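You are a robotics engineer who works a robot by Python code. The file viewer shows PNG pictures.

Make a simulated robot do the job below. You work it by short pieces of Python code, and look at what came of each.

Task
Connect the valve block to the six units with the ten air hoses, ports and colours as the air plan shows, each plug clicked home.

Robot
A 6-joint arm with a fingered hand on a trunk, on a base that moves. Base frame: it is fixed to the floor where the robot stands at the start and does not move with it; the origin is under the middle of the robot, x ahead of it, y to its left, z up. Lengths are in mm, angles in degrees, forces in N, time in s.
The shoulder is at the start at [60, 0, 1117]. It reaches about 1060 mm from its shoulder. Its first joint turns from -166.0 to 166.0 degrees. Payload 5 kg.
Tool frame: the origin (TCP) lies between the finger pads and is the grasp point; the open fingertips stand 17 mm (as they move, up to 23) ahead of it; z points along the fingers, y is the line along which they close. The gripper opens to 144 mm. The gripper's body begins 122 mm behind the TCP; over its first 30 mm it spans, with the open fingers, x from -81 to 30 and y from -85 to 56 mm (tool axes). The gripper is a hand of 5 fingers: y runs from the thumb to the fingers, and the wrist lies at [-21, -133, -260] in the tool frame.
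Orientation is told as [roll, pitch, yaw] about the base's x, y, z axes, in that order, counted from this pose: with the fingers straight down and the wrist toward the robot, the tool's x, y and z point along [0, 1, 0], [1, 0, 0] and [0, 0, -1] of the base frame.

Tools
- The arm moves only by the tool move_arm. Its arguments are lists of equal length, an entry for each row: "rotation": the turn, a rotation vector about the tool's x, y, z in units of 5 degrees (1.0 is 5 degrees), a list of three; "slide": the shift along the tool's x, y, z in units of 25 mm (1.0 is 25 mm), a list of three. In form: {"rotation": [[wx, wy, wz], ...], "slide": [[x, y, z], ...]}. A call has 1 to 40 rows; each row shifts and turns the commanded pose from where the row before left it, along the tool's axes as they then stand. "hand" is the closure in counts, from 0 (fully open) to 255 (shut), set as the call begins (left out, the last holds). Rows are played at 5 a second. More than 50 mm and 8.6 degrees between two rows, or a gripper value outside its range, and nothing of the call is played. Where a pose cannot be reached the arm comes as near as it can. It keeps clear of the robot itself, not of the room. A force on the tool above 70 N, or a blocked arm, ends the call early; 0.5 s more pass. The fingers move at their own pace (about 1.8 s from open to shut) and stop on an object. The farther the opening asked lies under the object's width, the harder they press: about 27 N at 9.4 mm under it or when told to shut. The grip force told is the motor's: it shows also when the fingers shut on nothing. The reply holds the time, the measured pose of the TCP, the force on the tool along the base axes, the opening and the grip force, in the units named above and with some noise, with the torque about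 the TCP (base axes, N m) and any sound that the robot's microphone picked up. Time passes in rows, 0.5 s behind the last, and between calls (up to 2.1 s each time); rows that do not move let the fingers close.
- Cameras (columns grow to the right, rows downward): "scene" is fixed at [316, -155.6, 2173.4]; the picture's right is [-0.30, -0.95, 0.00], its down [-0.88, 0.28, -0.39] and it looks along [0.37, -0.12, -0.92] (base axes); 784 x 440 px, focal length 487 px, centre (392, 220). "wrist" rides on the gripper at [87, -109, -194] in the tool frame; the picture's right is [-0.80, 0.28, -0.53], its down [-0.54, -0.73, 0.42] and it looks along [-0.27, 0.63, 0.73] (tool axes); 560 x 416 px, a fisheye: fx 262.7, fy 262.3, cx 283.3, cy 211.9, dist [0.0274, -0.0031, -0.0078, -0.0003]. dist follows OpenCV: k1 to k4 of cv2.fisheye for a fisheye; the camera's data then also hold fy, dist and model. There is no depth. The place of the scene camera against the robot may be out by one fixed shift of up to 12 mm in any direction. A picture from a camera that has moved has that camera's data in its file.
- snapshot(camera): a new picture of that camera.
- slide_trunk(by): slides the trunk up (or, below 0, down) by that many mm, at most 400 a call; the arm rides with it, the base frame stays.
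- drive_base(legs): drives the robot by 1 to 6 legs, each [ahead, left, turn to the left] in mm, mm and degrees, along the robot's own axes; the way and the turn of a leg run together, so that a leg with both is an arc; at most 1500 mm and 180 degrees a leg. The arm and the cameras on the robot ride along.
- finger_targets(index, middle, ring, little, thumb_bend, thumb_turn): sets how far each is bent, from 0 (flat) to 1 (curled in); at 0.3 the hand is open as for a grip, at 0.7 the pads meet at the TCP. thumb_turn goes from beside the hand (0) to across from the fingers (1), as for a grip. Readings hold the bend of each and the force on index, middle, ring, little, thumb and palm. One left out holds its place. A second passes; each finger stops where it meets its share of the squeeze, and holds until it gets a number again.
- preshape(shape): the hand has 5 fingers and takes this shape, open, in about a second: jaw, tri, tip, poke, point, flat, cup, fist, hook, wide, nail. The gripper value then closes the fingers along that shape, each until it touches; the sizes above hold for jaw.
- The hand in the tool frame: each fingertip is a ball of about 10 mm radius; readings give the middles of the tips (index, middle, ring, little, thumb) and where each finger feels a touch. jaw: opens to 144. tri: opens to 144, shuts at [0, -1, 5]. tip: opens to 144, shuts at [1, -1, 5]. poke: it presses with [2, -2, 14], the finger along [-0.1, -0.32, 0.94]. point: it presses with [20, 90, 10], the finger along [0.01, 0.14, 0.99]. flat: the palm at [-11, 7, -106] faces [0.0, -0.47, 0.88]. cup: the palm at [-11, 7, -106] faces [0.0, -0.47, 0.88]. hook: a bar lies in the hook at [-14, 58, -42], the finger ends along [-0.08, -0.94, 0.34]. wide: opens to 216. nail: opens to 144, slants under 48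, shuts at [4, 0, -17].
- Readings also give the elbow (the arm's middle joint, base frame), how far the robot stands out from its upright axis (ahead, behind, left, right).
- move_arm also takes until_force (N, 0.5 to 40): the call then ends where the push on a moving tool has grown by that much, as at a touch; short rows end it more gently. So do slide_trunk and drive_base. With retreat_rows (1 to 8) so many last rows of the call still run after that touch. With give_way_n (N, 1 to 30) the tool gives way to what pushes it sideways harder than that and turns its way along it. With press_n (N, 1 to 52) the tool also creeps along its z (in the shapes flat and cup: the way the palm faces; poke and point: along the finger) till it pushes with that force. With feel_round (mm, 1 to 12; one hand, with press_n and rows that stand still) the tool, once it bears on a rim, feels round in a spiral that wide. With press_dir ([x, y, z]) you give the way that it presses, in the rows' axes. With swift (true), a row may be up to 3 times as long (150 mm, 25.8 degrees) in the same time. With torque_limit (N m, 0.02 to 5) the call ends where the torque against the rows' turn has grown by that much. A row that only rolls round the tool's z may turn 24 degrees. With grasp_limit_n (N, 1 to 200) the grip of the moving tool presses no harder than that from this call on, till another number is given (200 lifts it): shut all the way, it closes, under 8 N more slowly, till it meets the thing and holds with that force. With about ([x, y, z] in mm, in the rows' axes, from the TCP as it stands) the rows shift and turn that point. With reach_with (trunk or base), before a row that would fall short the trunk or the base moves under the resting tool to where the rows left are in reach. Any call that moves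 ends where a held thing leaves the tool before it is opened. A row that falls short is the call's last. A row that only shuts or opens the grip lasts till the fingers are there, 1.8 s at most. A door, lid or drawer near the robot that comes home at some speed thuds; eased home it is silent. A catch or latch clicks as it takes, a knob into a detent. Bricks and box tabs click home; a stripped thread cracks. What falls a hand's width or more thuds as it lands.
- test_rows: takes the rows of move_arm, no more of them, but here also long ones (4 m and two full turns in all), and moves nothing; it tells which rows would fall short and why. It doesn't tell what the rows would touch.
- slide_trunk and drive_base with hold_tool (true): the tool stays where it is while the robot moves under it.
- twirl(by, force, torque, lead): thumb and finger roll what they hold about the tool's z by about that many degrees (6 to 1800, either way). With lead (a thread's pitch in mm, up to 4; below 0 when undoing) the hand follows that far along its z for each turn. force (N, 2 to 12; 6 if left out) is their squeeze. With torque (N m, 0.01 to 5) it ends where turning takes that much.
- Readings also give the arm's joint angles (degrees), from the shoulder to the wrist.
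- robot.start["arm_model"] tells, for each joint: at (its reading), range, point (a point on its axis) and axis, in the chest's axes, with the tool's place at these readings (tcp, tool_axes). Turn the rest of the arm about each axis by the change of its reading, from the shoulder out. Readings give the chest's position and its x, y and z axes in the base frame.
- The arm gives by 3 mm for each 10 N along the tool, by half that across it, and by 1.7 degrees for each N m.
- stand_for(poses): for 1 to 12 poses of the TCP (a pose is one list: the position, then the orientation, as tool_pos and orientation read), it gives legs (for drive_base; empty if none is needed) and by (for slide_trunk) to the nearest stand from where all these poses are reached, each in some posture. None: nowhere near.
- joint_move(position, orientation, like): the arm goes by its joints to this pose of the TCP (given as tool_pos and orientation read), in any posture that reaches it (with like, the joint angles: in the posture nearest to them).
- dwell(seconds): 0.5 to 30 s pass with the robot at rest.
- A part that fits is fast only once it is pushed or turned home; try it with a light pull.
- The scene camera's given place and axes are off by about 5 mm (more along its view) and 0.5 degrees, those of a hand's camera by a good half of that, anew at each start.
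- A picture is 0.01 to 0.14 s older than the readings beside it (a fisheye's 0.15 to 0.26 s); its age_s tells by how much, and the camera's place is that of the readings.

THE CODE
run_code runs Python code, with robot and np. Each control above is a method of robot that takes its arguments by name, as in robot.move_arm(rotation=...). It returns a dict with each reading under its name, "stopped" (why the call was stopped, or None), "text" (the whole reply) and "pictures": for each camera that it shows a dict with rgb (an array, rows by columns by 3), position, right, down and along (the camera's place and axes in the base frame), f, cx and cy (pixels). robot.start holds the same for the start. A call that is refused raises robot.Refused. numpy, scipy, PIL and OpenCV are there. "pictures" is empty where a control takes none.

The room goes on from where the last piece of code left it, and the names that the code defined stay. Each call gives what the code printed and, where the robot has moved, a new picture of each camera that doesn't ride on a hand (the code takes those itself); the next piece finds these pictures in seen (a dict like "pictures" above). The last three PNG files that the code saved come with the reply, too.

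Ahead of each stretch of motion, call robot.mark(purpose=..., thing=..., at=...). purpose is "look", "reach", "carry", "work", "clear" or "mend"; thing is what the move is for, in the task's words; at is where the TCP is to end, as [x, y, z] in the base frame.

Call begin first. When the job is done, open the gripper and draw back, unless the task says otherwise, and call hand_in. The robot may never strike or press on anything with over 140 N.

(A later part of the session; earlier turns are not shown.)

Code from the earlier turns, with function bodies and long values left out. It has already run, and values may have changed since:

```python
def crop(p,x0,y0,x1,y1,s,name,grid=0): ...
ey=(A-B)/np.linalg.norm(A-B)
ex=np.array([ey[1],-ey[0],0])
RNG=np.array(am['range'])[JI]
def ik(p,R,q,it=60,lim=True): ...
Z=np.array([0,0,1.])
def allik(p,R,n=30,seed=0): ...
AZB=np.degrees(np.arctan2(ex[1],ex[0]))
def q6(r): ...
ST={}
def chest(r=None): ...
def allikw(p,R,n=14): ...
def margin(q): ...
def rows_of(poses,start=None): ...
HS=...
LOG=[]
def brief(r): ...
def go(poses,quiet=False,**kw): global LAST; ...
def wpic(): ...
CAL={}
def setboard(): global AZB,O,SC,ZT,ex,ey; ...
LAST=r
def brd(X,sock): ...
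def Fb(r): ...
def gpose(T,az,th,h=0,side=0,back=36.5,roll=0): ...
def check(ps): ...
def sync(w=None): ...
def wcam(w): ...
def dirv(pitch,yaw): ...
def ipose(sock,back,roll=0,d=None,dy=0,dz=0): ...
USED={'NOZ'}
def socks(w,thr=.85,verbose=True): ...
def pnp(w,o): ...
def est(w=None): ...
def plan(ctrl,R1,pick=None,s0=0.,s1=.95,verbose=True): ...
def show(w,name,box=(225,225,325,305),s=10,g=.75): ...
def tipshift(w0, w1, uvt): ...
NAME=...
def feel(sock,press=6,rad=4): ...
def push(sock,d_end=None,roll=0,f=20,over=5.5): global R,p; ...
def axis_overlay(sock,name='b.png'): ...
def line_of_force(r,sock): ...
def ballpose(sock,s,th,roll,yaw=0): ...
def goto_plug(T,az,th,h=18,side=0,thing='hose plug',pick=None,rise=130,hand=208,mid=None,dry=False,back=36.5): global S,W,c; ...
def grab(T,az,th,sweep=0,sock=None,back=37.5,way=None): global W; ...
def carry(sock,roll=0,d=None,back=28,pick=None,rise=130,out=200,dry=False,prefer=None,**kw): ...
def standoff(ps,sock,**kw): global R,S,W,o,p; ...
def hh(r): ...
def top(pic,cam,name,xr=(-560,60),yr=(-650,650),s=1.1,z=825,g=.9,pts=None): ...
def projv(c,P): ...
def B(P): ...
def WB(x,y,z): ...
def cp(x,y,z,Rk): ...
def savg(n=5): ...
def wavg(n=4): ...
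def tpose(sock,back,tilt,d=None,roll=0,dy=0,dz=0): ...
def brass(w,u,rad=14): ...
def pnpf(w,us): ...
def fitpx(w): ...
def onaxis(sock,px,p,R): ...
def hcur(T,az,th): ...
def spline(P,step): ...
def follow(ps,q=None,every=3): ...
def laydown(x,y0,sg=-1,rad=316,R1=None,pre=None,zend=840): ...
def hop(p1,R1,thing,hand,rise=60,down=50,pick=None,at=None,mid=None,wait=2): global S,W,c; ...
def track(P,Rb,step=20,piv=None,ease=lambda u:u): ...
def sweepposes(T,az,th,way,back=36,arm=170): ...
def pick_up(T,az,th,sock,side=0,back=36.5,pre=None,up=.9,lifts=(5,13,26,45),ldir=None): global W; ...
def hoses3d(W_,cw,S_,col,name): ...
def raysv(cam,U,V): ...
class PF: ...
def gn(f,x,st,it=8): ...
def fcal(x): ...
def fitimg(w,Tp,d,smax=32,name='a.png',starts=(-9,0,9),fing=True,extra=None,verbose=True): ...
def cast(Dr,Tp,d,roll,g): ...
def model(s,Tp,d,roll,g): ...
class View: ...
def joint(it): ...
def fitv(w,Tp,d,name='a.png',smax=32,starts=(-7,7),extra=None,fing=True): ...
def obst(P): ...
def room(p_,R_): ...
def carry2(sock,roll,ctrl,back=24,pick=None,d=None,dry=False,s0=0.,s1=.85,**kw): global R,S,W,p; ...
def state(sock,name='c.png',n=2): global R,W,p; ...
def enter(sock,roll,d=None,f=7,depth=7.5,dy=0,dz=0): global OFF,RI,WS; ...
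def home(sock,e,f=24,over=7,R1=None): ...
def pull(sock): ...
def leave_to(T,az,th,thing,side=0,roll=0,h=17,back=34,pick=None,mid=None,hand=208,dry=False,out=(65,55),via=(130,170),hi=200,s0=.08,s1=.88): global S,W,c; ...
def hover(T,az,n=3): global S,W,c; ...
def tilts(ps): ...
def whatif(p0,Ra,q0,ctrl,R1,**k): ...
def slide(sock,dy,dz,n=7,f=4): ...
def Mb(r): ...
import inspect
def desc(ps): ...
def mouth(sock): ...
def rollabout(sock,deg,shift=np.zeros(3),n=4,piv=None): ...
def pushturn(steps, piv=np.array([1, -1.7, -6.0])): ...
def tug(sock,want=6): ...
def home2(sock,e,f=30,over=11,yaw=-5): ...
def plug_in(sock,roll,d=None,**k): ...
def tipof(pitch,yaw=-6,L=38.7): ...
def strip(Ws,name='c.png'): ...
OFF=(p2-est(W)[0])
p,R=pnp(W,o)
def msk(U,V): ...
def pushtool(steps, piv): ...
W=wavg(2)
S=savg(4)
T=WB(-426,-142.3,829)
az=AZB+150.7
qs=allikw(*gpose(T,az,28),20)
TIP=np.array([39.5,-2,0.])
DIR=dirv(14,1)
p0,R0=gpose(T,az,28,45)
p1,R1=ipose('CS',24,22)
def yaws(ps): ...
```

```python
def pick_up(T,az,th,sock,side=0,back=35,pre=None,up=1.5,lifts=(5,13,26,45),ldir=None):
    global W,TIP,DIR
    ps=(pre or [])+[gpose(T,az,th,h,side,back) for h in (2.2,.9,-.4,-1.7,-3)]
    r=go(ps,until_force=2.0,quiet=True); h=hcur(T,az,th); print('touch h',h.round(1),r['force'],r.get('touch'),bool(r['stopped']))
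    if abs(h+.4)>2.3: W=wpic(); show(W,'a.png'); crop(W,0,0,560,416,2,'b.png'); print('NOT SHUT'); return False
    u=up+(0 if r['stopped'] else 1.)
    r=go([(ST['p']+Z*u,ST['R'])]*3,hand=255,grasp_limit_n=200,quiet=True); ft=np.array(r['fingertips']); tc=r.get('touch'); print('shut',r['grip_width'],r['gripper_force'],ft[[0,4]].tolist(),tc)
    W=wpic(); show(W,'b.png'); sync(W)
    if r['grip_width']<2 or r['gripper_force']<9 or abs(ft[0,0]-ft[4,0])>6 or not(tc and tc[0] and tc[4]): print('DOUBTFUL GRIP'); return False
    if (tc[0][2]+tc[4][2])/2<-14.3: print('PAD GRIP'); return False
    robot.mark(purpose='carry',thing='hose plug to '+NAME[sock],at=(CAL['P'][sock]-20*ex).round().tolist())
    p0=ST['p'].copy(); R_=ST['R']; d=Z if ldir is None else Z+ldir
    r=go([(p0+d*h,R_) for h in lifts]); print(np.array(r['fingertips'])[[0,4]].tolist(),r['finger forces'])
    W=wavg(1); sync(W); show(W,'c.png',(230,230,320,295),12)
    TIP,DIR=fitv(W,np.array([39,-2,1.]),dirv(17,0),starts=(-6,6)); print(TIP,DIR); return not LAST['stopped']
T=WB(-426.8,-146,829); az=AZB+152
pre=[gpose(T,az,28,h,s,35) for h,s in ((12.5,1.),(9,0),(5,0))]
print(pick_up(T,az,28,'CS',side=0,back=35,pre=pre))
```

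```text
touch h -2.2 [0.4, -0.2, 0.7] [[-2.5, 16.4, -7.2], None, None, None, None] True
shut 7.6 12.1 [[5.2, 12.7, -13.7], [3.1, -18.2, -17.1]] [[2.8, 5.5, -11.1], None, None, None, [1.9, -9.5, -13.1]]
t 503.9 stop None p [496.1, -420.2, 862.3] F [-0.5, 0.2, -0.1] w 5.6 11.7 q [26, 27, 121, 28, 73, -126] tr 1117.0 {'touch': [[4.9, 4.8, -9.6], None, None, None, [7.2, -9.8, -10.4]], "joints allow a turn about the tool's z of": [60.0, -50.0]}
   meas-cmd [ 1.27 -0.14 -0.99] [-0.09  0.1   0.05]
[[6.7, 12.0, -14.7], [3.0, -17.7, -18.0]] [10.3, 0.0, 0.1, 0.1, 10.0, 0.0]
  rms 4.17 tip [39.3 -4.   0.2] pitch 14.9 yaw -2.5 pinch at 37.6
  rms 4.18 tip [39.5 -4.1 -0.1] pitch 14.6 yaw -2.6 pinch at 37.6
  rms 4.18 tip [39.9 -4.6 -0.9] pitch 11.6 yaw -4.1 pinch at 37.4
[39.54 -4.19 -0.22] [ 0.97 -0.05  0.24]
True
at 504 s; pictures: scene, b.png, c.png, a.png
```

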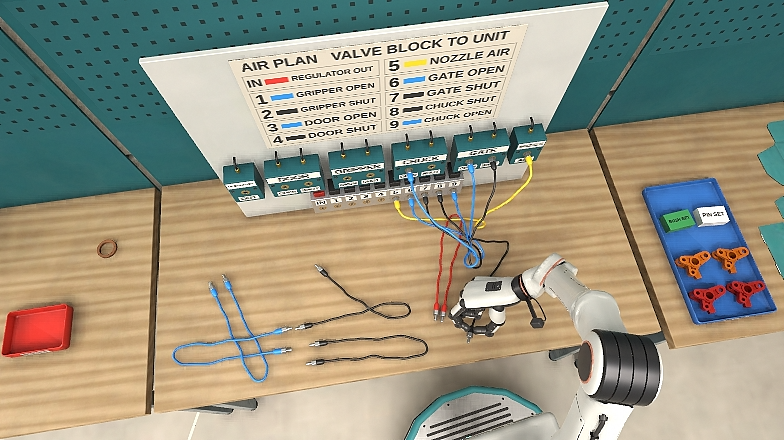

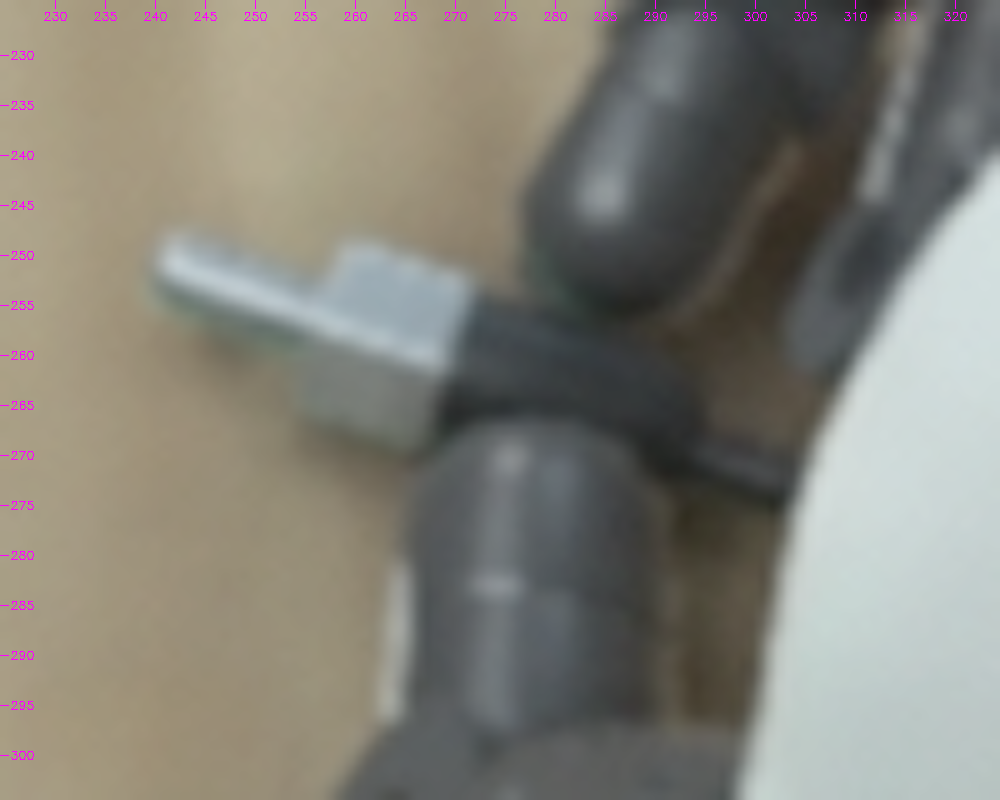

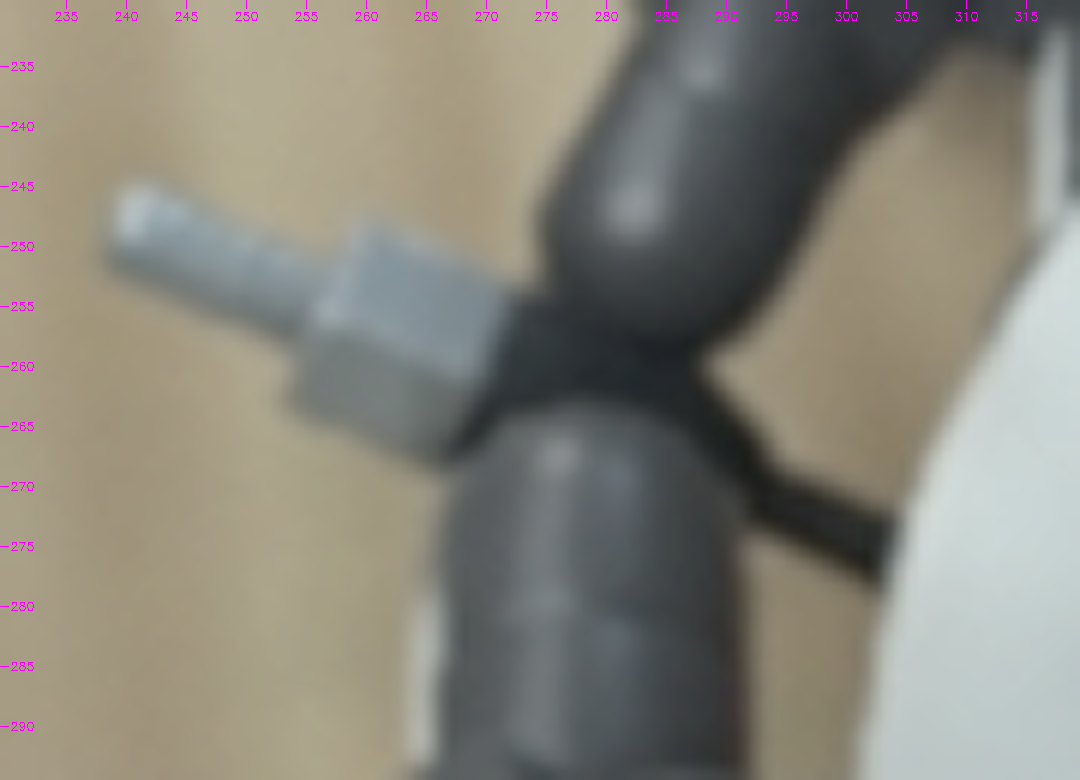

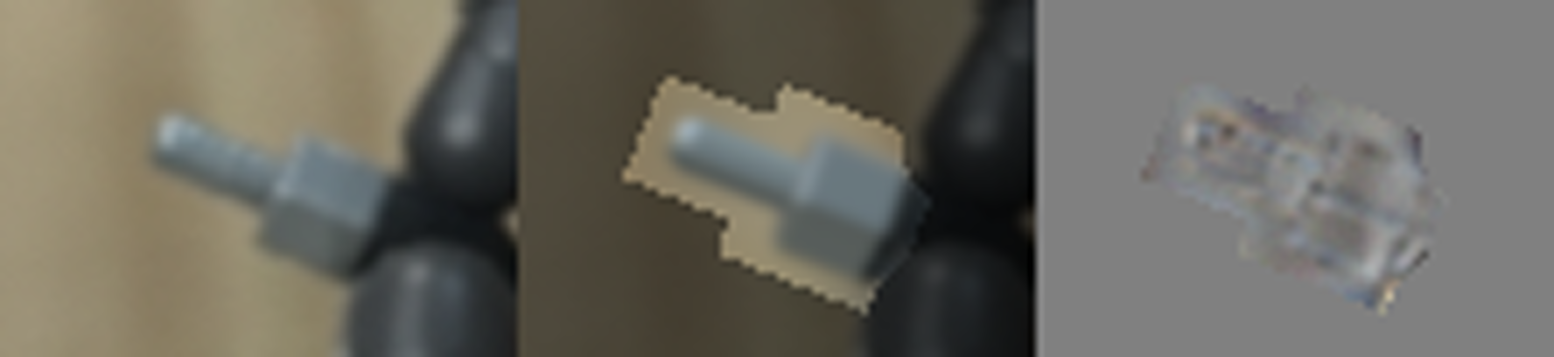

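```python
carry2('CS',22,lambda p0,p1:[p0+Z*90,WB(-330,-170,1040),p1-ex*90],pick=lambda q:q[4]>0,d=dirv(15,-1),hand=255)
T2,D2=fitv(W,TIP,DIR,starts=(-6,6)); print(T2,D2,brd(p+R@T2,'CS'))
```

```text
end [ -4.  31.  73. -42.  81.  93.] rows 26 clear (37, 198, 11) margin 26 turn 163 of 151 max tilt 46
  home [ -3.  40.  59. -44.  87.  88.] True [[-396, -161, 872], [-390, -161, 906], [-378, -161, 934], [-364, -160, 956], [-347, -158, 974], [-328, -156, 990], [-307, -153, 1004], [-283, -149, 1016], [-256, -144, 1028], [-224, -138, 1038], [-188, -131, 1047], [-141, -123, 1054], [-77, -115, 1059]]
  test: every row is in reach
t 509.8 stop None p [832.8, -421.6, 1058.4] F [0.0, 0.0, 1.1] w 3.0 12.4 q [-4, 31, 73, -43, 81, 93] tr 1116.8 {'touch': [[1.7, 4.2, -9.7], None, None, None, [0.5, -8.5, -9.8]], "joints allow a turn about the tool's z of": [50.0, -70.0]}
   meas-cmd [ 0.01  2.56 -0.6 ] [-0.29  0.04  0.47]
[[4.8, 11.8, -14.7], [2.9, -17.4, -17.1]] [17.1, 0.1, 0.0, 0.0, 16.4, 0.0]
pnp 2 [ 0.15 -0.42  1.33  0.05 -0.03 -0.01] rms 0.04
  rms 7.64 tip [41.1 -5.9 -4.5] pitch 6.0 yaw -4.9 pinch at 38.4
  rms 7.70 tip [39.8 -3.7 -0.4] pitch 13.8 yaw -0.8 pinch at 38.6
  rms 7.70 tip [39.9 -4.  -0.7] pitch 13.5 yaw -1.2 pinch at 38.6
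[40.56 -4.94 -2.61] [ 0.98 -0.05  0.17] [-23.6    2.53   3.6 ]
at 510 s; pictures: scene, b.png, c.png, a.png
```

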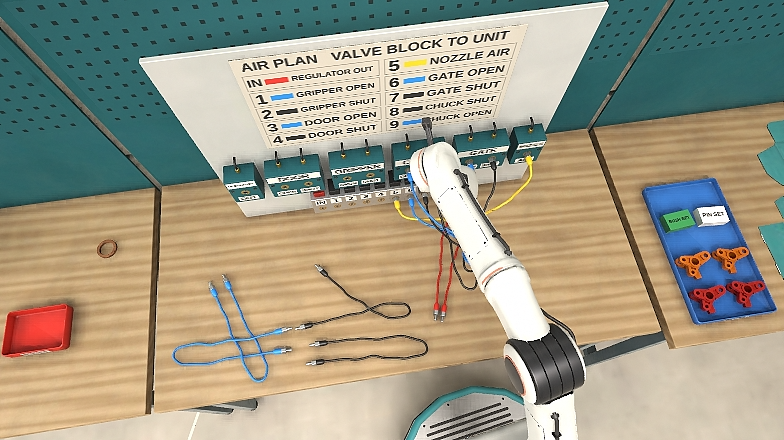

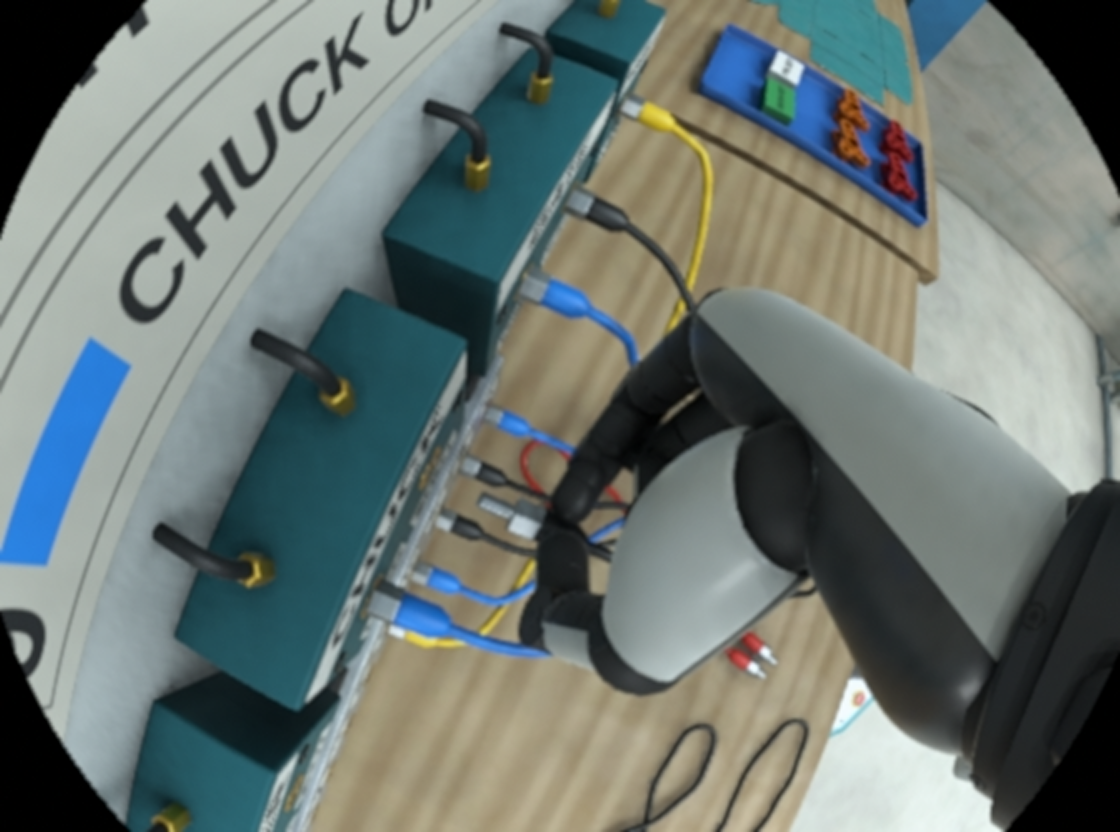

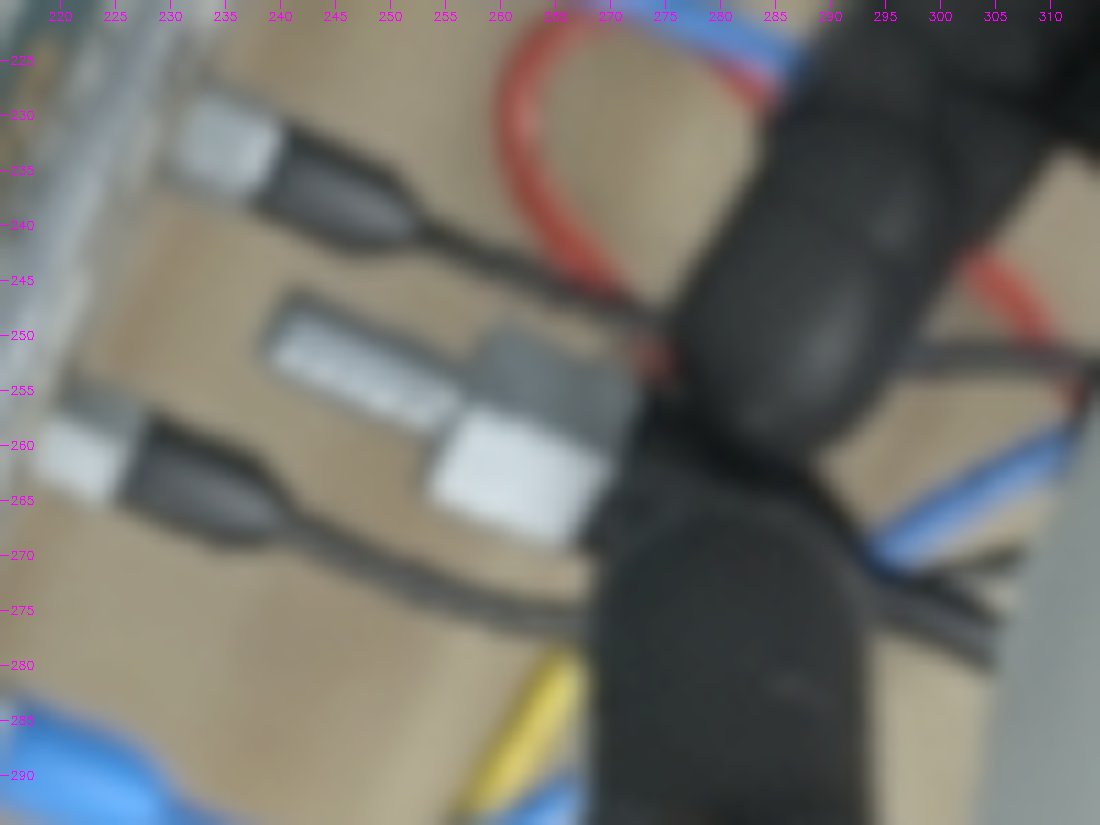

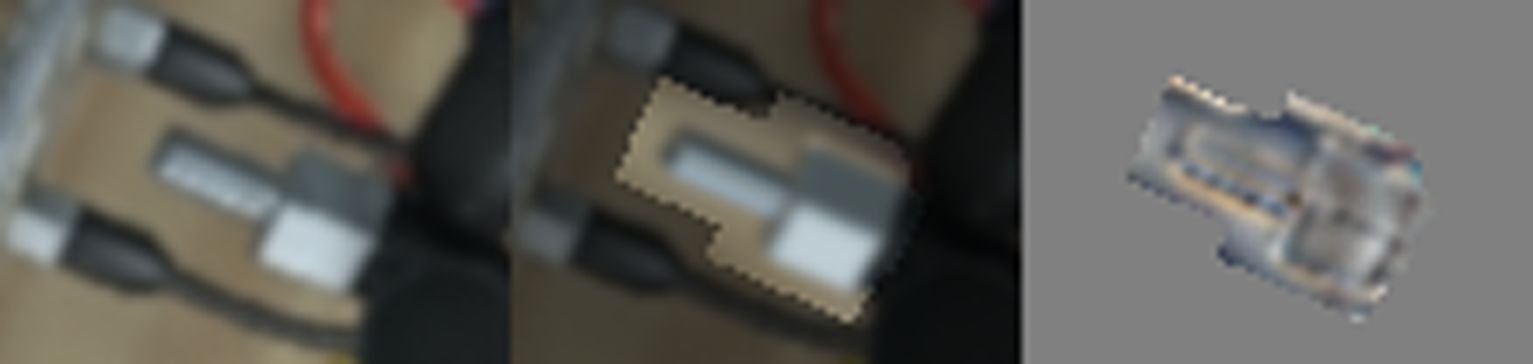

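```python
def msk(U,V): return (V>243.5+np.maximum(0,U-252)*.36)&(V<262+(U-240)*.36)&(U<271)
T2,D2=fitv(W,np.array([40.3,-4.5,-1.8]),dirv(11,-2),starts=(-6,-3,5),extra=msk); print(T2,D2)
def feel(sock,f=10,rad=4.5):
    dn=(ST['R'].T@ex).round(4).tolist()
    r=go([(ST['p'],ST['R'])]*2,press_n=f,press_dir=dn,feel_round=rad,quiet=True); print(r['stopped'],[l for l in r['text'].split('\n') if 'first touch' in l])
    e=state(sock); print(mouth(sock)); return e
TIP=np.array([39.9,-3.9,-.6]); DIR=dirv(13.8,-1.2)
e=enter('CS',22,f=9,depth=8.5); print(mouth('CS'))
```

```text
rms 4.88 tip [38.7 -2.4  2.4] pitch 16.9 yaw 0.8 pinch at 38.7
  rms 4.90 tip [38.9 -2.6  2.1] pitch 15.2 yaw 0.4 pinch at 38.5
  rms 4.91 tip [38.8 -2.5  2.1] pitch 17.0 yaw 0.9 pinch at 38.7
  rms 4.91 tip [38.7 -2.3  2.5] pitch 16.3 yaw 0.6 pinch at 38.6
[38.77 -2.43  2.28] [0.96 0.01 0.28]
None
tip [ 5.72 -1.15  0.66] F [-0.8  1.5 -0.2] grip 3.0 24.6 [[4.8, 11.8, -14.7], [1.3, -16.8, -17.6]] heard None shift [1.  0.4]
[ -7. -53.  -9.]
at 513 s; pictures: scene, a.png, c.png
```

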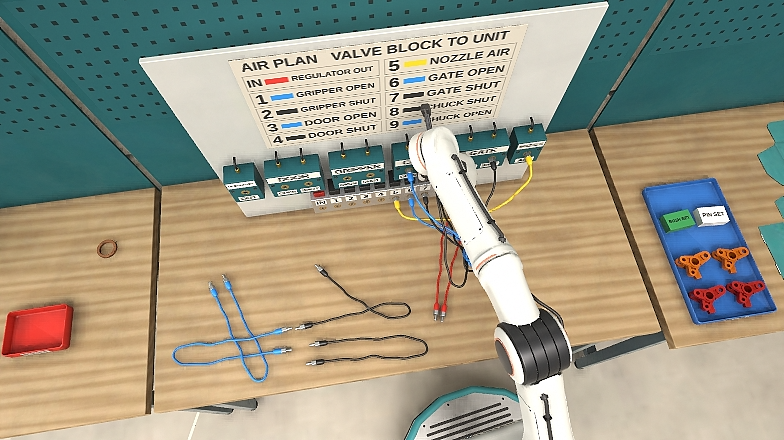

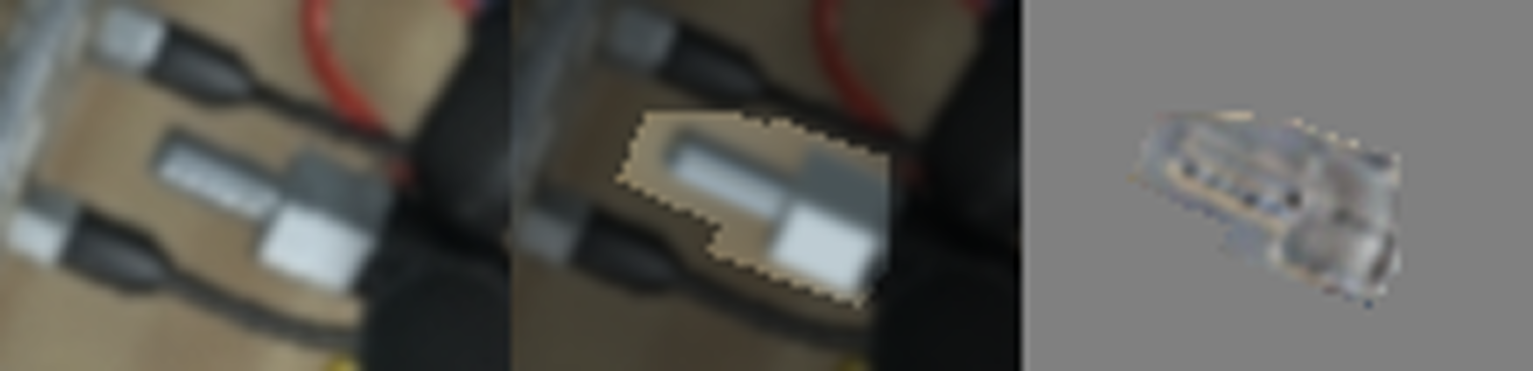

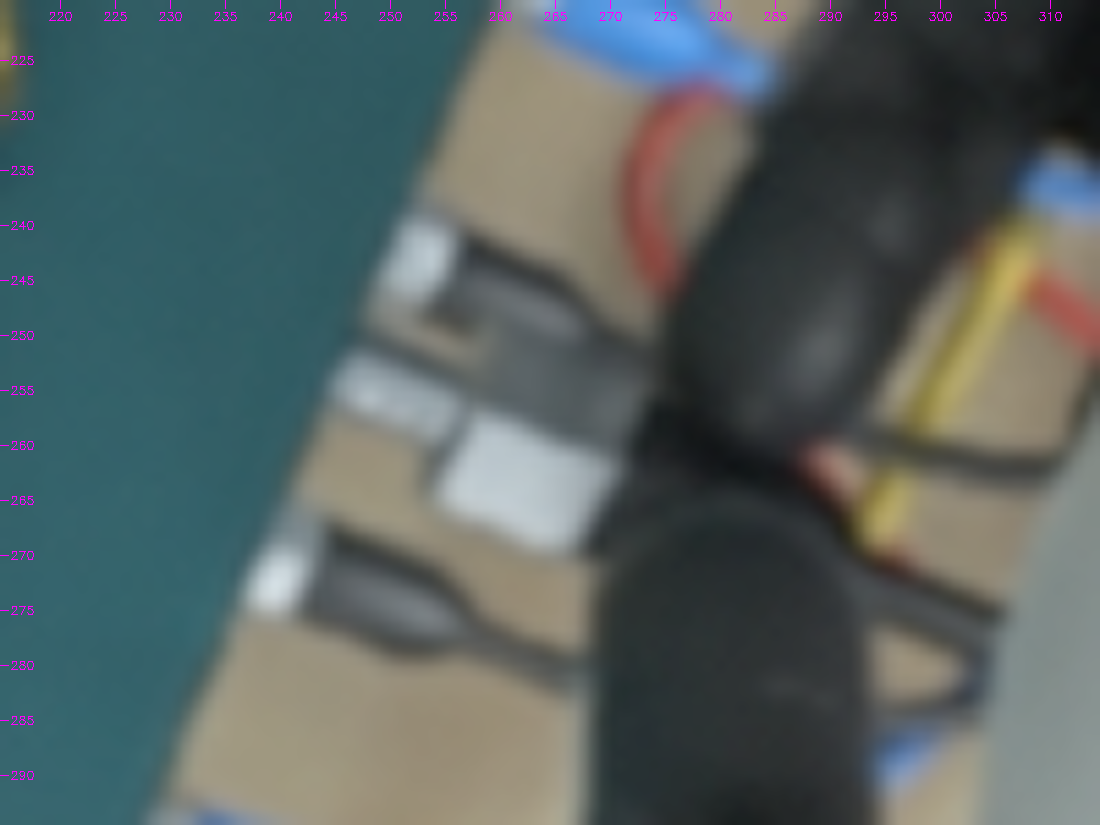

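```python
sn,e=home2('CS',np.array([5.,0,0]),f=30,over=10.5,yaw=-5)
if sn: pull('CS')
W=wavg(2); S=savg(4); c=wcam(W); print(USED)
top(S,SC,'a.png',(-490,30),(-420,620),1.4,z=828)
```

```text
None
tip [21.25 -2.74  2.31] F [-23.1  -0.    2.7] grip 2.8 27.1 [[4.8, 11.7, -13.9], [-3.1, -15.7, -17.5]] heard snap shift [ 0.8 -5. ]
[ 2. 52. 30.] [30.6, 0.1, 0.0, 0.0, 31.4, 0.1] [[0.6, 5.8, -8.5], None, None, None, [0.2, -8.8, -9.8]]
pull 9.8
{'L9', 'L7', 'L6', 'L8', 'GaS', 'CS', 'L5', 'CO', 'NOZ', 'GaO'}
at 516 s; pictures: scene, c.png, a.png
```

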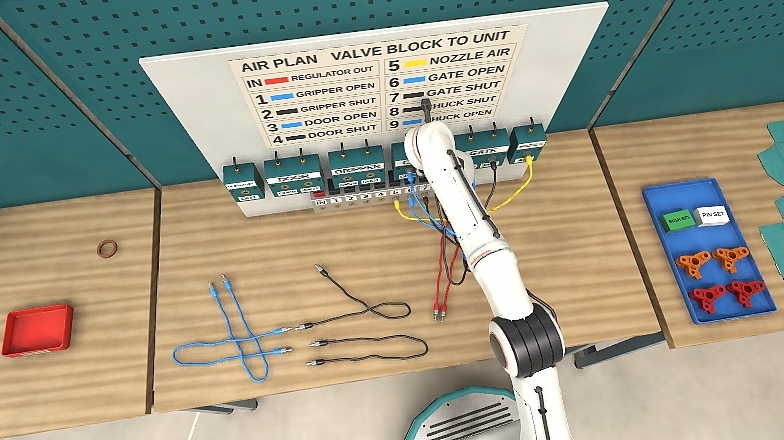

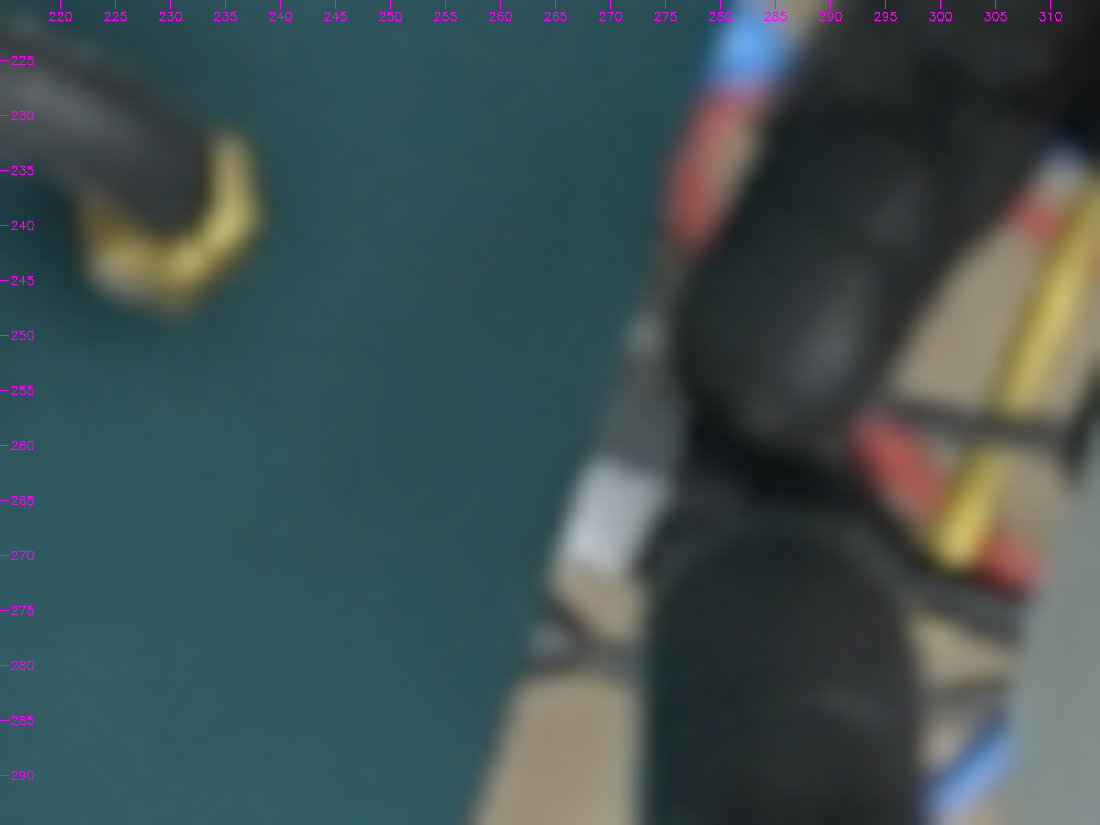

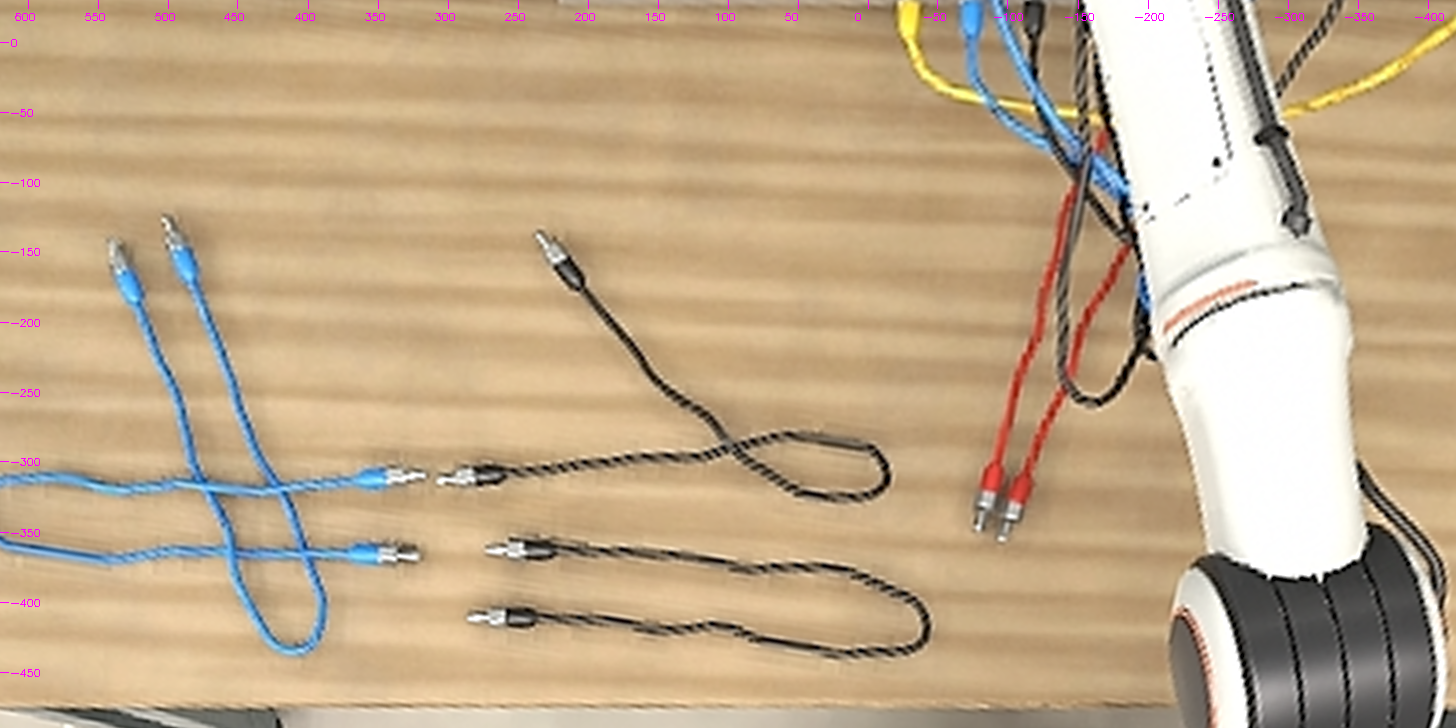

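```python
c0,C0=chest(); print(B(c0),LAST['robot x, y, heading'])
TIPn=np.array([39.7,-3,0.]); DIRn=dirv(14,0); TIP,DIR=TIPn,DIRn
for k in ('L4','L3','LIN'):
  for ro in (-34,-38,-42,-46,-52):
    p1,R1=ipose(k,-21,ro); print(k,ro,room(p1,R1),B(p1+R1@HS[0,:3]).round())
tasks={'B2s':gpose(WB(-133,237,829),AZB+35,28),'B2l':gpose(WB(-312,307,829),AZB+93,28),'C1':gpose(WB(-362,272,829),AZB+90,28),'C1n':gpose(WB(-410,287,829),AZB+90,28),
 'A1':gpose(WB(-307,318,829),AZB-90,28),'A1n':gpose(WB(-366,322,829),AZB-90,28),'A2':gpose(WB(-122,502,829),AZB+20,28),'red':gpose(WB(-350,-70,829),AZB+165,28),
 'L4':ipose('L4',-21,-42),'LIN':ipose('LIN',-21,-42),'REG':ipose('REG',-21,15),'GrS':ipose('GrS',-21,20),'DS':ipose('DS',-21,20)}
for y in (0,100,200,300):
    cc=c0+ey*(y-B(c0)[1]); out=[]
    for n_,(p_,R_) in tasks.items():
        qs=[q for q in allik(C0.T@(p_-cc),C0.T@R_,12) if q[4]>0]
        out.append(n_+':'+(str(max(round(margin(q)) for q in qs))+'/'+str(round(max(qs,key=margin)[4])) if qs else 'none'))
    print(y,out)
```

```text
[-816.03 -219.88 1118.1 ] [72.7, -417.4, -0.3]
L4 -34 [-14.  46.  35.  29.  17.  65.  16.  78.  53.  27.   4.   9.  13.] [  20.  218. 1020.]
L4 -38 [ 0. 46. 37. 31. 20. 64. 16. 80. 55. 28.  4. 10. 13.] [  20.  225. 1006.]
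L4 -42 [12. 47. 41. 32. 20. 63. 17. 81. 56. 28.  4. 10. 13.] [ 20. 231. 992.]
L4 -46 [13. 52. 38. 29. 19. 62. 17. 80. 58. 28.  4. 11. 13.] [ 20. 236. 977.]
L4 -52 [13. 65. 35. 27. 15. 60. 16. 80. 60. 28.  4. 11. 13.] [ 20. 242. 954.]
L3 -34 [-14.  46.  35.  29.  17.  65.  16.  81.  71.  28.   4.   9.  13.] [  20.  261. 1020.]
L3 -38 [ 0. 46. 37. 31. 20. 64. 16. 81. 71. 28.  4. 10. 13.] [  20.  268. 1006.]
L3 -42 [13. 47. 41. 32. 20. 63. 17. 81. 71. 28.  4. 10. 13.] [ 20. 273. 992.]
L3 -46 [13. 52. 46. 29. 19. 62. 17. 80. 71. 28.  4. 11. 13.] [ 20. 278. 977.]
L3 -52 [13. 65. 48. 27. 15. 60. 16. 80. 71. 28.  4. 11. 13.] [ 20. 284. 954.]
LIN -34 [-14.  49.  35.  29.  17.  66.  16.  81.  71.  28.  43.   9.  20.] [  20.  387. 1020.]
LIN -38 [ 0. 51. 37. 31. 20. 67. 16. 81. 71. 28. 45. 10. 20.] [  20.  394. 1006.]
LIN -42 [13. 55. 41. 34. 23. 69. 17. 81. 71. 28. 47. 10. 20.] [ 20. 400. 992.]
LIN -46 [13. 62. 46. 39. 26. 71. 19. 80. 71. 28. 49. 11. 20.] [ 20. 405. 977.]
LIN -52 [13. 76. 57. 47. 32. 75. 21. 80. 71. 28. 51. 11. 20.] [ 20. 410. 954.]
0 ['B2s:2/40', 'B2l:9/34', 'C1:-1/41', 'C1n:-8/45', 'A1:3/161', 'A1n:-4/131', 'A2:37/80', 'red:36/93', 'L4:48/114', 'LIN:none', 'REG:none', 'GrS:60/84', 'DS:46/97']
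100 ['B2s:-7/36', 'B2l:6/39', 'C1:-4/44', 'C1n:-11/48', 'A1:-6/126', 'A1n:-1/115', 'A2:25/67', 'red:30/104', 'L4:51/104', 'LIN:38/123', 'REG:26/113', 'GrS:62/80', 'DS:57/88']
200 ['B2s:3/32', 'B2l:8/43', 'C1:0/46', 'C1n:-8/49', 'A1:-8/114', 'A1n:-1/105', 'A2:16/58', 'red:21/120', 'L4:49/95', 'LIN:50/111', 'REG:49/97', 'GrS:58/79', 'DS:62/82']
300 ['B2s:2/28', 'B2l:14/47', 'C1:8/49', 'C1n:1/50', 'A1:-6/106', 'A1n:-4/98', 'A2:8/50', 'red:none', 'L4:47/87', 'LIN:51/101', 'REG:59/88', 'GrS:48/81', 'DS:61/79']
at 516 s; pictures: none, as the robot has not moved
```

```python
def best(p_,R_,cc,sg=1):
    qs=[q for q in allik(C0.T@(p_-cc),C0.T@R_,10) if q[4]*sg>0]
    if not qs: return 'none'
    q=max(qs,key=margin); m=np.minimum(q-RNG[:,0],RNG[:,1]-q); return '%d(j%d)'%(m.min(),m.argmin()+1)
for x,y,z in [(-816,200,0),(-816,300,0),(-880,150,0),(-880,250,0),(-880,350,0),(-880,250,-120),(-880,250,60)]:
    cc=c0+ey*(y-B(c0)[1])+ex*(x-B(c0)[0])+Z*z
    print(x,y,z,[n_+':'+best(p_,R_,cc) for n_,(p_,R_) in tasks.items()])
cc=c0+ey*(250-B(c0)[1])+ex*(-880-B(c0)[0])
for n_,(p_,R_) in tasks.items(): print(n_,[q.round().tolist() for q in allik(C0.T@(p_-cc),C0.T@R_,14)])
```

```text
-816 200 0 ['B2s:3(j6)', 'B2l:7(j3)', 'C1:0(j3)', 'C1n:-7(j3)', 'A1:-7(j6)', 'A1n:-1(j6)', 'A2:16(j6)', 'red:20(j6)', 'L4:49(j4)', 'LIN:50(j2)', 'REG:48(j3)', 'GrS:58(j3)', 'DS:61(j3)']
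-816 300 0 ['B2s:1(j4)', 'B2l:13(j3)', 'C1:8(j3)', 'C1n:0(j3)', 'A1:-6(j6)', 'A1n:-3(j6)', 'A2:8(j6)', 'red:none', 'L4:46(j4)', 'LIN:50(j4)', 'REG:58(j3)', 'GrS:48(j3)', 'DS:60(j3)']
-880 150 0 ['B2s:-4(j6)', 'B2l:16(j3)', 'C1:7(j3)', 'C1n:0(j3)', 'A1:5(j6)', 'A1n:-6(j6)', 'A2:28(j6)', 'red:25(j6)', 'L4:42(j3)', 'LIN:none', 'REG:none', 'GrS:31(j3)', 'DS:29(j3)']
-880 250 0 ['B2s:0(j6)', 'B2l:20(j3)', 'C1:12(j3)', 'C1n:4(j3)', 'A1:2(j6)', 'A1n:-6(j6)', 'A2:20(j6)', 'red:none', 'L4:45(j2)', 'LIN:33(j3)', 'REG:none', 'GrS:none', 'DS:33(j3)']
-880 350 0 ['B2s:1(j4)', 'B2l:28(j3)', 'C1:22(j3)', 'C1n:14(j3)', 'A1:3(j6)', 'A1n:-4(j6)', 'A2:13(j6)', 'red:none', 'L4:44(j2)', 'LIN:44(j2)', 'REG:32(j3)', 'GrS:none', 'DS:26(j3)']
-880 250 -120 ['B2s:25(j6)', 'B2l:19(j3)', 'C1:11(j3)', 'C1n:3(j3)', 'A1:13(j6)', 'A1n:3(j6)', 'A2:36(j6)', 'red:none', 'L4:51(j3)', 'LIN:39(j3)', 'REG:none', 'GrS:none', 'DS:none']
-880 250 60 ['B2s:7(j6)', 'B2l:23(j3)', 'C1:15(j3)', 'C1n:8(j3)', 'A1:-1(j6)', 'A1n:-6(j6)', 'A2:13(j6)', 'red:none', 'L4:37(j2)', 'LIN:23(j3)', 'REG:31(j3)', 'GrS:30(j3)', 'DS:43(j3)']
B2s [[10.0, 36.0, 116.0, 51.0, -24.0, 20.0], [10.0, 36.0, 116.0, -141.0, 24.0, -172.0]]
B2l [[28.0, 31.0, 127.0, 90.0, 42.0, -117.0], [28.0, 31.0, 127.0, -68.0, -42.0, 84.0]]
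C1 [[35.0, 27.0, 134.0, 90.0, 44.0, -124.0], [35.0, 27.0, 134.0, -67.0, -44.0, 79.0]]
C1n [[36.0, 24.0, 142.0, 94.0, 46.0, -131.0], [36.0, 24.0, 142.0, -62.0, -46.0, 73.0]]
A1 [[-12.0, 63.0, 63.0, -51.0, 122.0, 170.0], [-12.0, 63.0, 63.0, -146.0, -122.0, 74.0]]
A1n [[-14.0, 54.0, 79.0, -43.0, 111.0, 179.0], [-14.0, 54.0, 79.0, -151.0, -111.0, 71.0]]
A2 [[-24.0, 47.0, 94.0, -83.0, 53.0, 151.0], [-24.0, 47.0, 94.0, 125.0, -53.0, -0.0]]
red []
L4 [[7.0, 72.0, 49.0, -113.0, 91.0, 104.0], [7.0, 72.0, 49.0, 121.0, -91.0, -22.0]]
LIN [[-6.0, 79.0, 36.0, -114.0, 107.0, 92.0], [-6.0, 79.0, 36.0, 135.0, -107.0, -20.0]]
REG []
GrS []
DS [[9.0, 54.0, 36.0, -46.0, 94.0, 69.0], [9.0, 54.0, 36.0, -169.0, -94.0, -54.0]]
at 516 s; pictures: none, as the robot has not moved
```

```python
seeds=[[10,36,116,51,24,-20],[10,36,116,-141,24,-172],[28,31,127,90,42,-117],[-12,63,63,-51,122,170],[7,72,49,-113,91,104],[9,54,36,-46,94,69],[60,40,100,20,90,-120],[0,40,110,140,30,-120],[0,40,110,-100,30,150]]
def best(p_,R_,cc,full=False):
    qs=[]
    for s_ in seeds:
        q,ok=ik(C0.T@(p_-cc),C0.T@R_,np.array(s_,float),lim=False)
        if ok:
            q=(q+180)%360-180
            if q[4]>0 and q[2]>0 and abs(q[0])<100: qs.append(q)
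    if not qs: return 'none'
    q=max(qs,key=margin); m=np.minimum(q-RNG[:,0],RNG[:,1]-q); return q.round().tolist() if full else '%d(j%d)/%d'%(m.min(),m.argmin()+1,q[4])
for x,y,z in [(-830,150,-150),(-830,250,-150),(-830,320,-150),(-860,250,-100),(-860,320,-100),(-830,250,-250),(-860,280,-180)]:
    cc=c0+ey*(y-B(c0)[1])+ex*(x-B(c0)[0])+Z*z
    print(x,y,z,' '.join([n_+':'+best(p_,R_,cc) for n_,(p_,R_) in tasks.items()]))
```

```text
-830 150 -150 B2s:23(j3)/27 B2l:7(j3)/32 C1:0(j3)/35 C1n:-8(j3)/34 A1:10(j6)/144 A1n:-1(j6)/132 A2:39(j6)/71 red:21(j6)/130 L4:50(j4)/101 LIN:43(j5)/120 REG:none GrS:15(j3)/119 DS:none
-830 250 -150 B2s:21(j3)/16 B2l:11(j3)/44 C1:5(j3)/48 C1n:-2(j3)/50 A1:8(j6)/132 A1n:0(j6)/124 A2:35(j6)/61 red:-4(j6)/162 L4:51(j4)/91 LIN:49(j4)/108 REG:none GrS:none DS:21(j3)/117
-830 320 -150 B2s:22(j3)/9 B2l:17(j3)/52 C1:11(j3)/55 C1n:4(j3)/57 A1:9(j6)/127 A1n:2(j6)/119 A2:33(j6)/54 red:none L4:50(j4)/84 LIN:50(j4)/101 REG:none GrS:none DS:none
-860 250 -100 B2s:10(j6)/17 B2l:15(j3)/41 C1:8(j3)/44 C1n:0(j3)/45 A1:7(j6)/130 A1n:-1(j6)/120 A2:31(j6)/58 red:none L4:51(j4)/91 LIN:49(j3)/108 REG:none GrS:none DS:none
-860 320 -100 B2s:0(j6)/11 B2l:20(j3)/48 C1:14(j3)/50 C1n:6(j3)/52 A1:8(j6)/124 A1n:0(j6)/115 A2:28(j6)/51 red:none L4:50(j4)/84 LIN:50(j4)/100 REG:none GrS:none DS:none
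-830 250 -250 B2s:26(j3)/23 B2l:17(j3)/52 C1:10(j3)/57 C1n:3(j3)/61 A1:7(j5)/156 A1n:15(j6)/144 A2:48(j3)/70 red:none L4:52(j4)/92 LIN:48(j4)/111 REG:none GrS:none DS:none
-860 280 -180 B2s:28(j3)/15 B2l:19(j3)/48 C1:13(j3)/52 C1n:5(j3)/53 A1:18(j6)/141 A1n:8(j6)/131 A2:41(j6)/60 red:none L4:52(j4)/89 LIN:50(j4)/106 REG:none GrS:none DS:none
at 516 s; pictures: none, as the robot has not moved
```

```python
for x,y,z in [(-855,150,-150),(-855,180,-150),(-870,150,-180)]:
    cc=c0+ey*(y-B(c0)[1])+ex*(x-B(c0)[0])+Z*z
    print(x,y,z,' '.join([n_+':'+best(p_,R_,cc) for n_,(p_,R_) in tasks.items()]))
cc=c0+ey*(160-B(c0)[1])+ex*(-860-B(c0)[0])+Z*-150
for n_,(p_,R_) in tasks.items(): print(n_,best(p_,R_,cc,True))
top(S,SC,'a.png',(-210,-100),(160,270),8,z=829)
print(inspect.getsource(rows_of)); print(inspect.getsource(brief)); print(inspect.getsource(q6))
import re
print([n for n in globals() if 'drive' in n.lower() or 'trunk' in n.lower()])
```

```text
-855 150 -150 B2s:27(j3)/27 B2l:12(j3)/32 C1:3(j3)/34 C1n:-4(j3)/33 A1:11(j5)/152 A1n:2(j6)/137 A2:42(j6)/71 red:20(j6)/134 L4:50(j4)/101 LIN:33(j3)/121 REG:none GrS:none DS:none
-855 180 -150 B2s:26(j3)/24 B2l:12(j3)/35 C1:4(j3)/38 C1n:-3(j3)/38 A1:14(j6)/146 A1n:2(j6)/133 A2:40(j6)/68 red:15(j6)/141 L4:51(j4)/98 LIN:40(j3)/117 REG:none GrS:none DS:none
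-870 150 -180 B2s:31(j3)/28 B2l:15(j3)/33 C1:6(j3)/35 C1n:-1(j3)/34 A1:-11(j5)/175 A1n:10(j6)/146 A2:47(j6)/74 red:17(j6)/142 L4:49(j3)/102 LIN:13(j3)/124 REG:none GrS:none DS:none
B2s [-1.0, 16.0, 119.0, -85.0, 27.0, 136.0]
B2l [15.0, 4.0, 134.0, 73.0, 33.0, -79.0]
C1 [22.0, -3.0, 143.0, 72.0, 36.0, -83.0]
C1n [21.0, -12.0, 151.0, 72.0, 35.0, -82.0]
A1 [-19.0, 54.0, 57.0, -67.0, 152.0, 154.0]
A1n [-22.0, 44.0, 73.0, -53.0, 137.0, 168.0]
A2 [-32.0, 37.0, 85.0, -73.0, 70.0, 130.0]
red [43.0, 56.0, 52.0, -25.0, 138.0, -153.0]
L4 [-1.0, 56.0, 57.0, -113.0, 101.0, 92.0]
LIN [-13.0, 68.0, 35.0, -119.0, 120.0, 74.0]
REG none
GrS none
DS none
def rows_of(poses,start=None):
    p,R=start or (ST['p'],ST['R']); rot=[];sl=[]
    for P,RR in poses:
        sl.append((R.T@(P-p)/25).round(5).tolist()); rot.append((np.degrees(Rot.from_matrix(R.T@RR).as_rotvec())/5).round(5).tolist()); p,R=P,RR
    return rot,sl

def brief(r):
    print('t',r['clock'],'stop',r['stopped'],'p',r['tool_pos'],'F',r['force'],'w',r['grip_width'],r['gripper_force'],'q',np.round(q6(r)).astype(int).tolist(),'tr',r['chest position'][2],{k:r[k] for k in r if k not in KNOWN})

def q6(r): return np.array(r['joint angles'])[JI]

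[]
at 516 s; pictures: a.png
```

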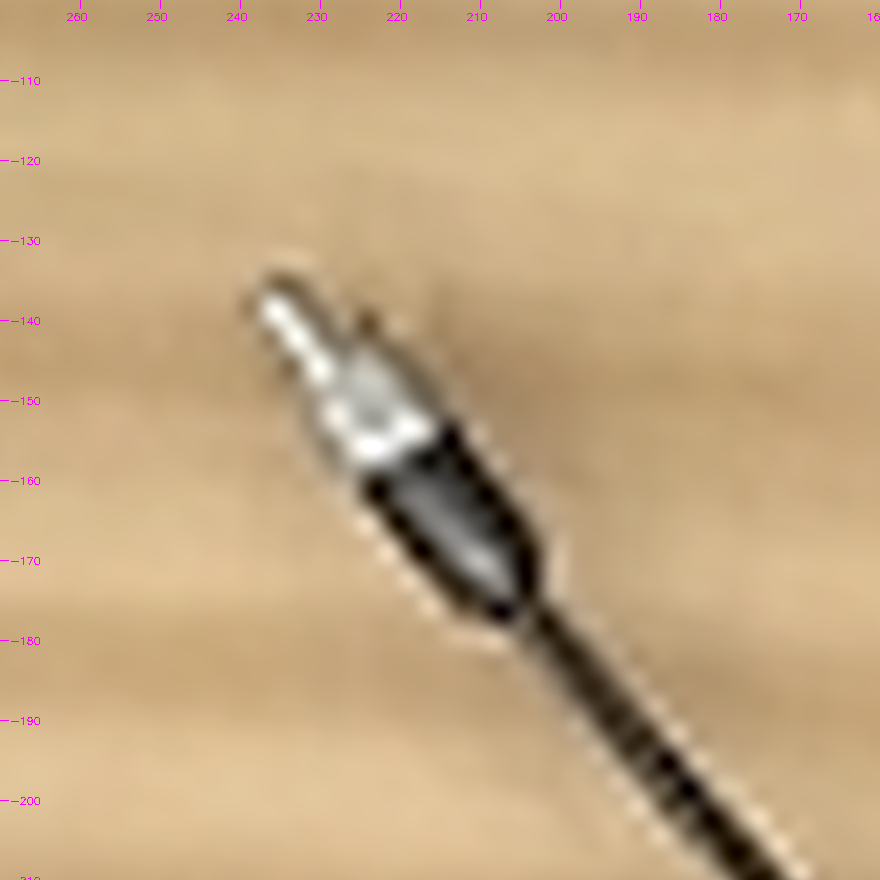

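```python
T=WB(-135,236.5,829); az=AZB+37.6
ST['p'],ST['R']=est(W)[0]+OFF-ex*2.,est(W)[1]
p1,R1=gpose(T,az,28,14,0,35); pt=WB(-172,-160,1080); p0=ST['p']
pl=plan([p0+Z*35-ex*60,pt+Z*25,pt],R1,s0=.2,s1=1.,pick=lambda q:q[4]>0)
ps=pl[0][1]; print([B(a).round().astype(int).tolist() for a,b in ps])
D=WB(-860,175,0)-WB(*B(c0)[:2],0); hd=np.radians(LAST['robot x, y, heading'][2]); leg=[round(float(D[0]*np.cos(hd)+D[1]*np.sin(hd))),round(float(-D[0]*np.sin(hd)+D[1]*np.cos(hd))),0]; print(leg)
if check(ps):
    robot.mark(purpose='clear',thing='black hose plug in CHUCK SHUT',at=pt.round().tolist())
    go([(ST['p'],ST['R'])]*2+ps,hand=208,grasp_limit_n=200)
    robot.mark(purpose='reach',thing='black hose plug for port 4',at=p1.round().tolist())
    r=robot.drive_base(legs=[leg]); LAST=r; LOG.append(r); brief(r); print(r['robot x, y, heading'])
    if not r['stopped']:
        r=robot.slide_trunk(by=-140); LAST=r; LOG.append(r); brief(r)
    ST['q']=q6(LAST); W=wavg(2); sync(W); o=socks(W,.74); pnp(W,o); print(B(ST['p']),B(chest()[0])); crop(W,0,0,560,416,2,'b.png')
```

```text
end [ -2.  -3. 123. -58.  32. 103.] rows 10 clear (15, 0, 0) margin 24 turn 48 of 48 max tilt 28
[[-36, -115, 1068], [-61, -119, 1079], [-87, -126, 1087], [-107, -132, 1091], [-124, -139, 1094], [-139, -145, 1094], [-152, -151, 1094], [-164, -156, 1090], [-170, -159, 1085], [-172, -160, 1080]]
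[13, 397, 0]
  test: every row is in reach
t 520.3 stop None p [716.9, -450.2, 1076.3] F [0.1, 0.3, 0.0] w 26.6 0.1 q [-2, -2, 123, -60, 33, 104] tr 1116.6 {"joints allow a turn about the tool's z of": [180.0, -20.0]}
   meas-cmd [-0.85  2.35 -3.7 ] [ 0.13  0.18 -0.5 ]
t 522.8 stop None p [731.1, -56.4, 1075.5] F [0.0, -0.4, 1.3] w 26.6 0.0 q [-2, -2, 123, -60, 33, 104] tr 1115.9 {}
[82.5, -17.2, -0.7]
t 525.1 stop None p [730.8, -55.4, 936.3] F [-0.4, -0.7, -0.1] w 26.6 0.1 q [-2, -2, 123, -60, 33, 104] tr 976.9 {}
  REG [1.3 1. ] 0.94;  DO [1.1 1.1] 0.93;  DS [0.8 1.1] 0.94;  GrO [0.7 1. ] 0.94;  GrS [0.6 0.9] 0.94;  LIN [0.9 0.6] 0.97;  L1 [0.8 0.7] 0.97;
pnp 7 [ 0.33  0.74  1.23  0.05 -0.08  0.09] rms 0.04
[-218.29  234.53  936.5 ] [-862.92  175.25  976.9 ]
at 525 s; pictures: scene, b.png
```

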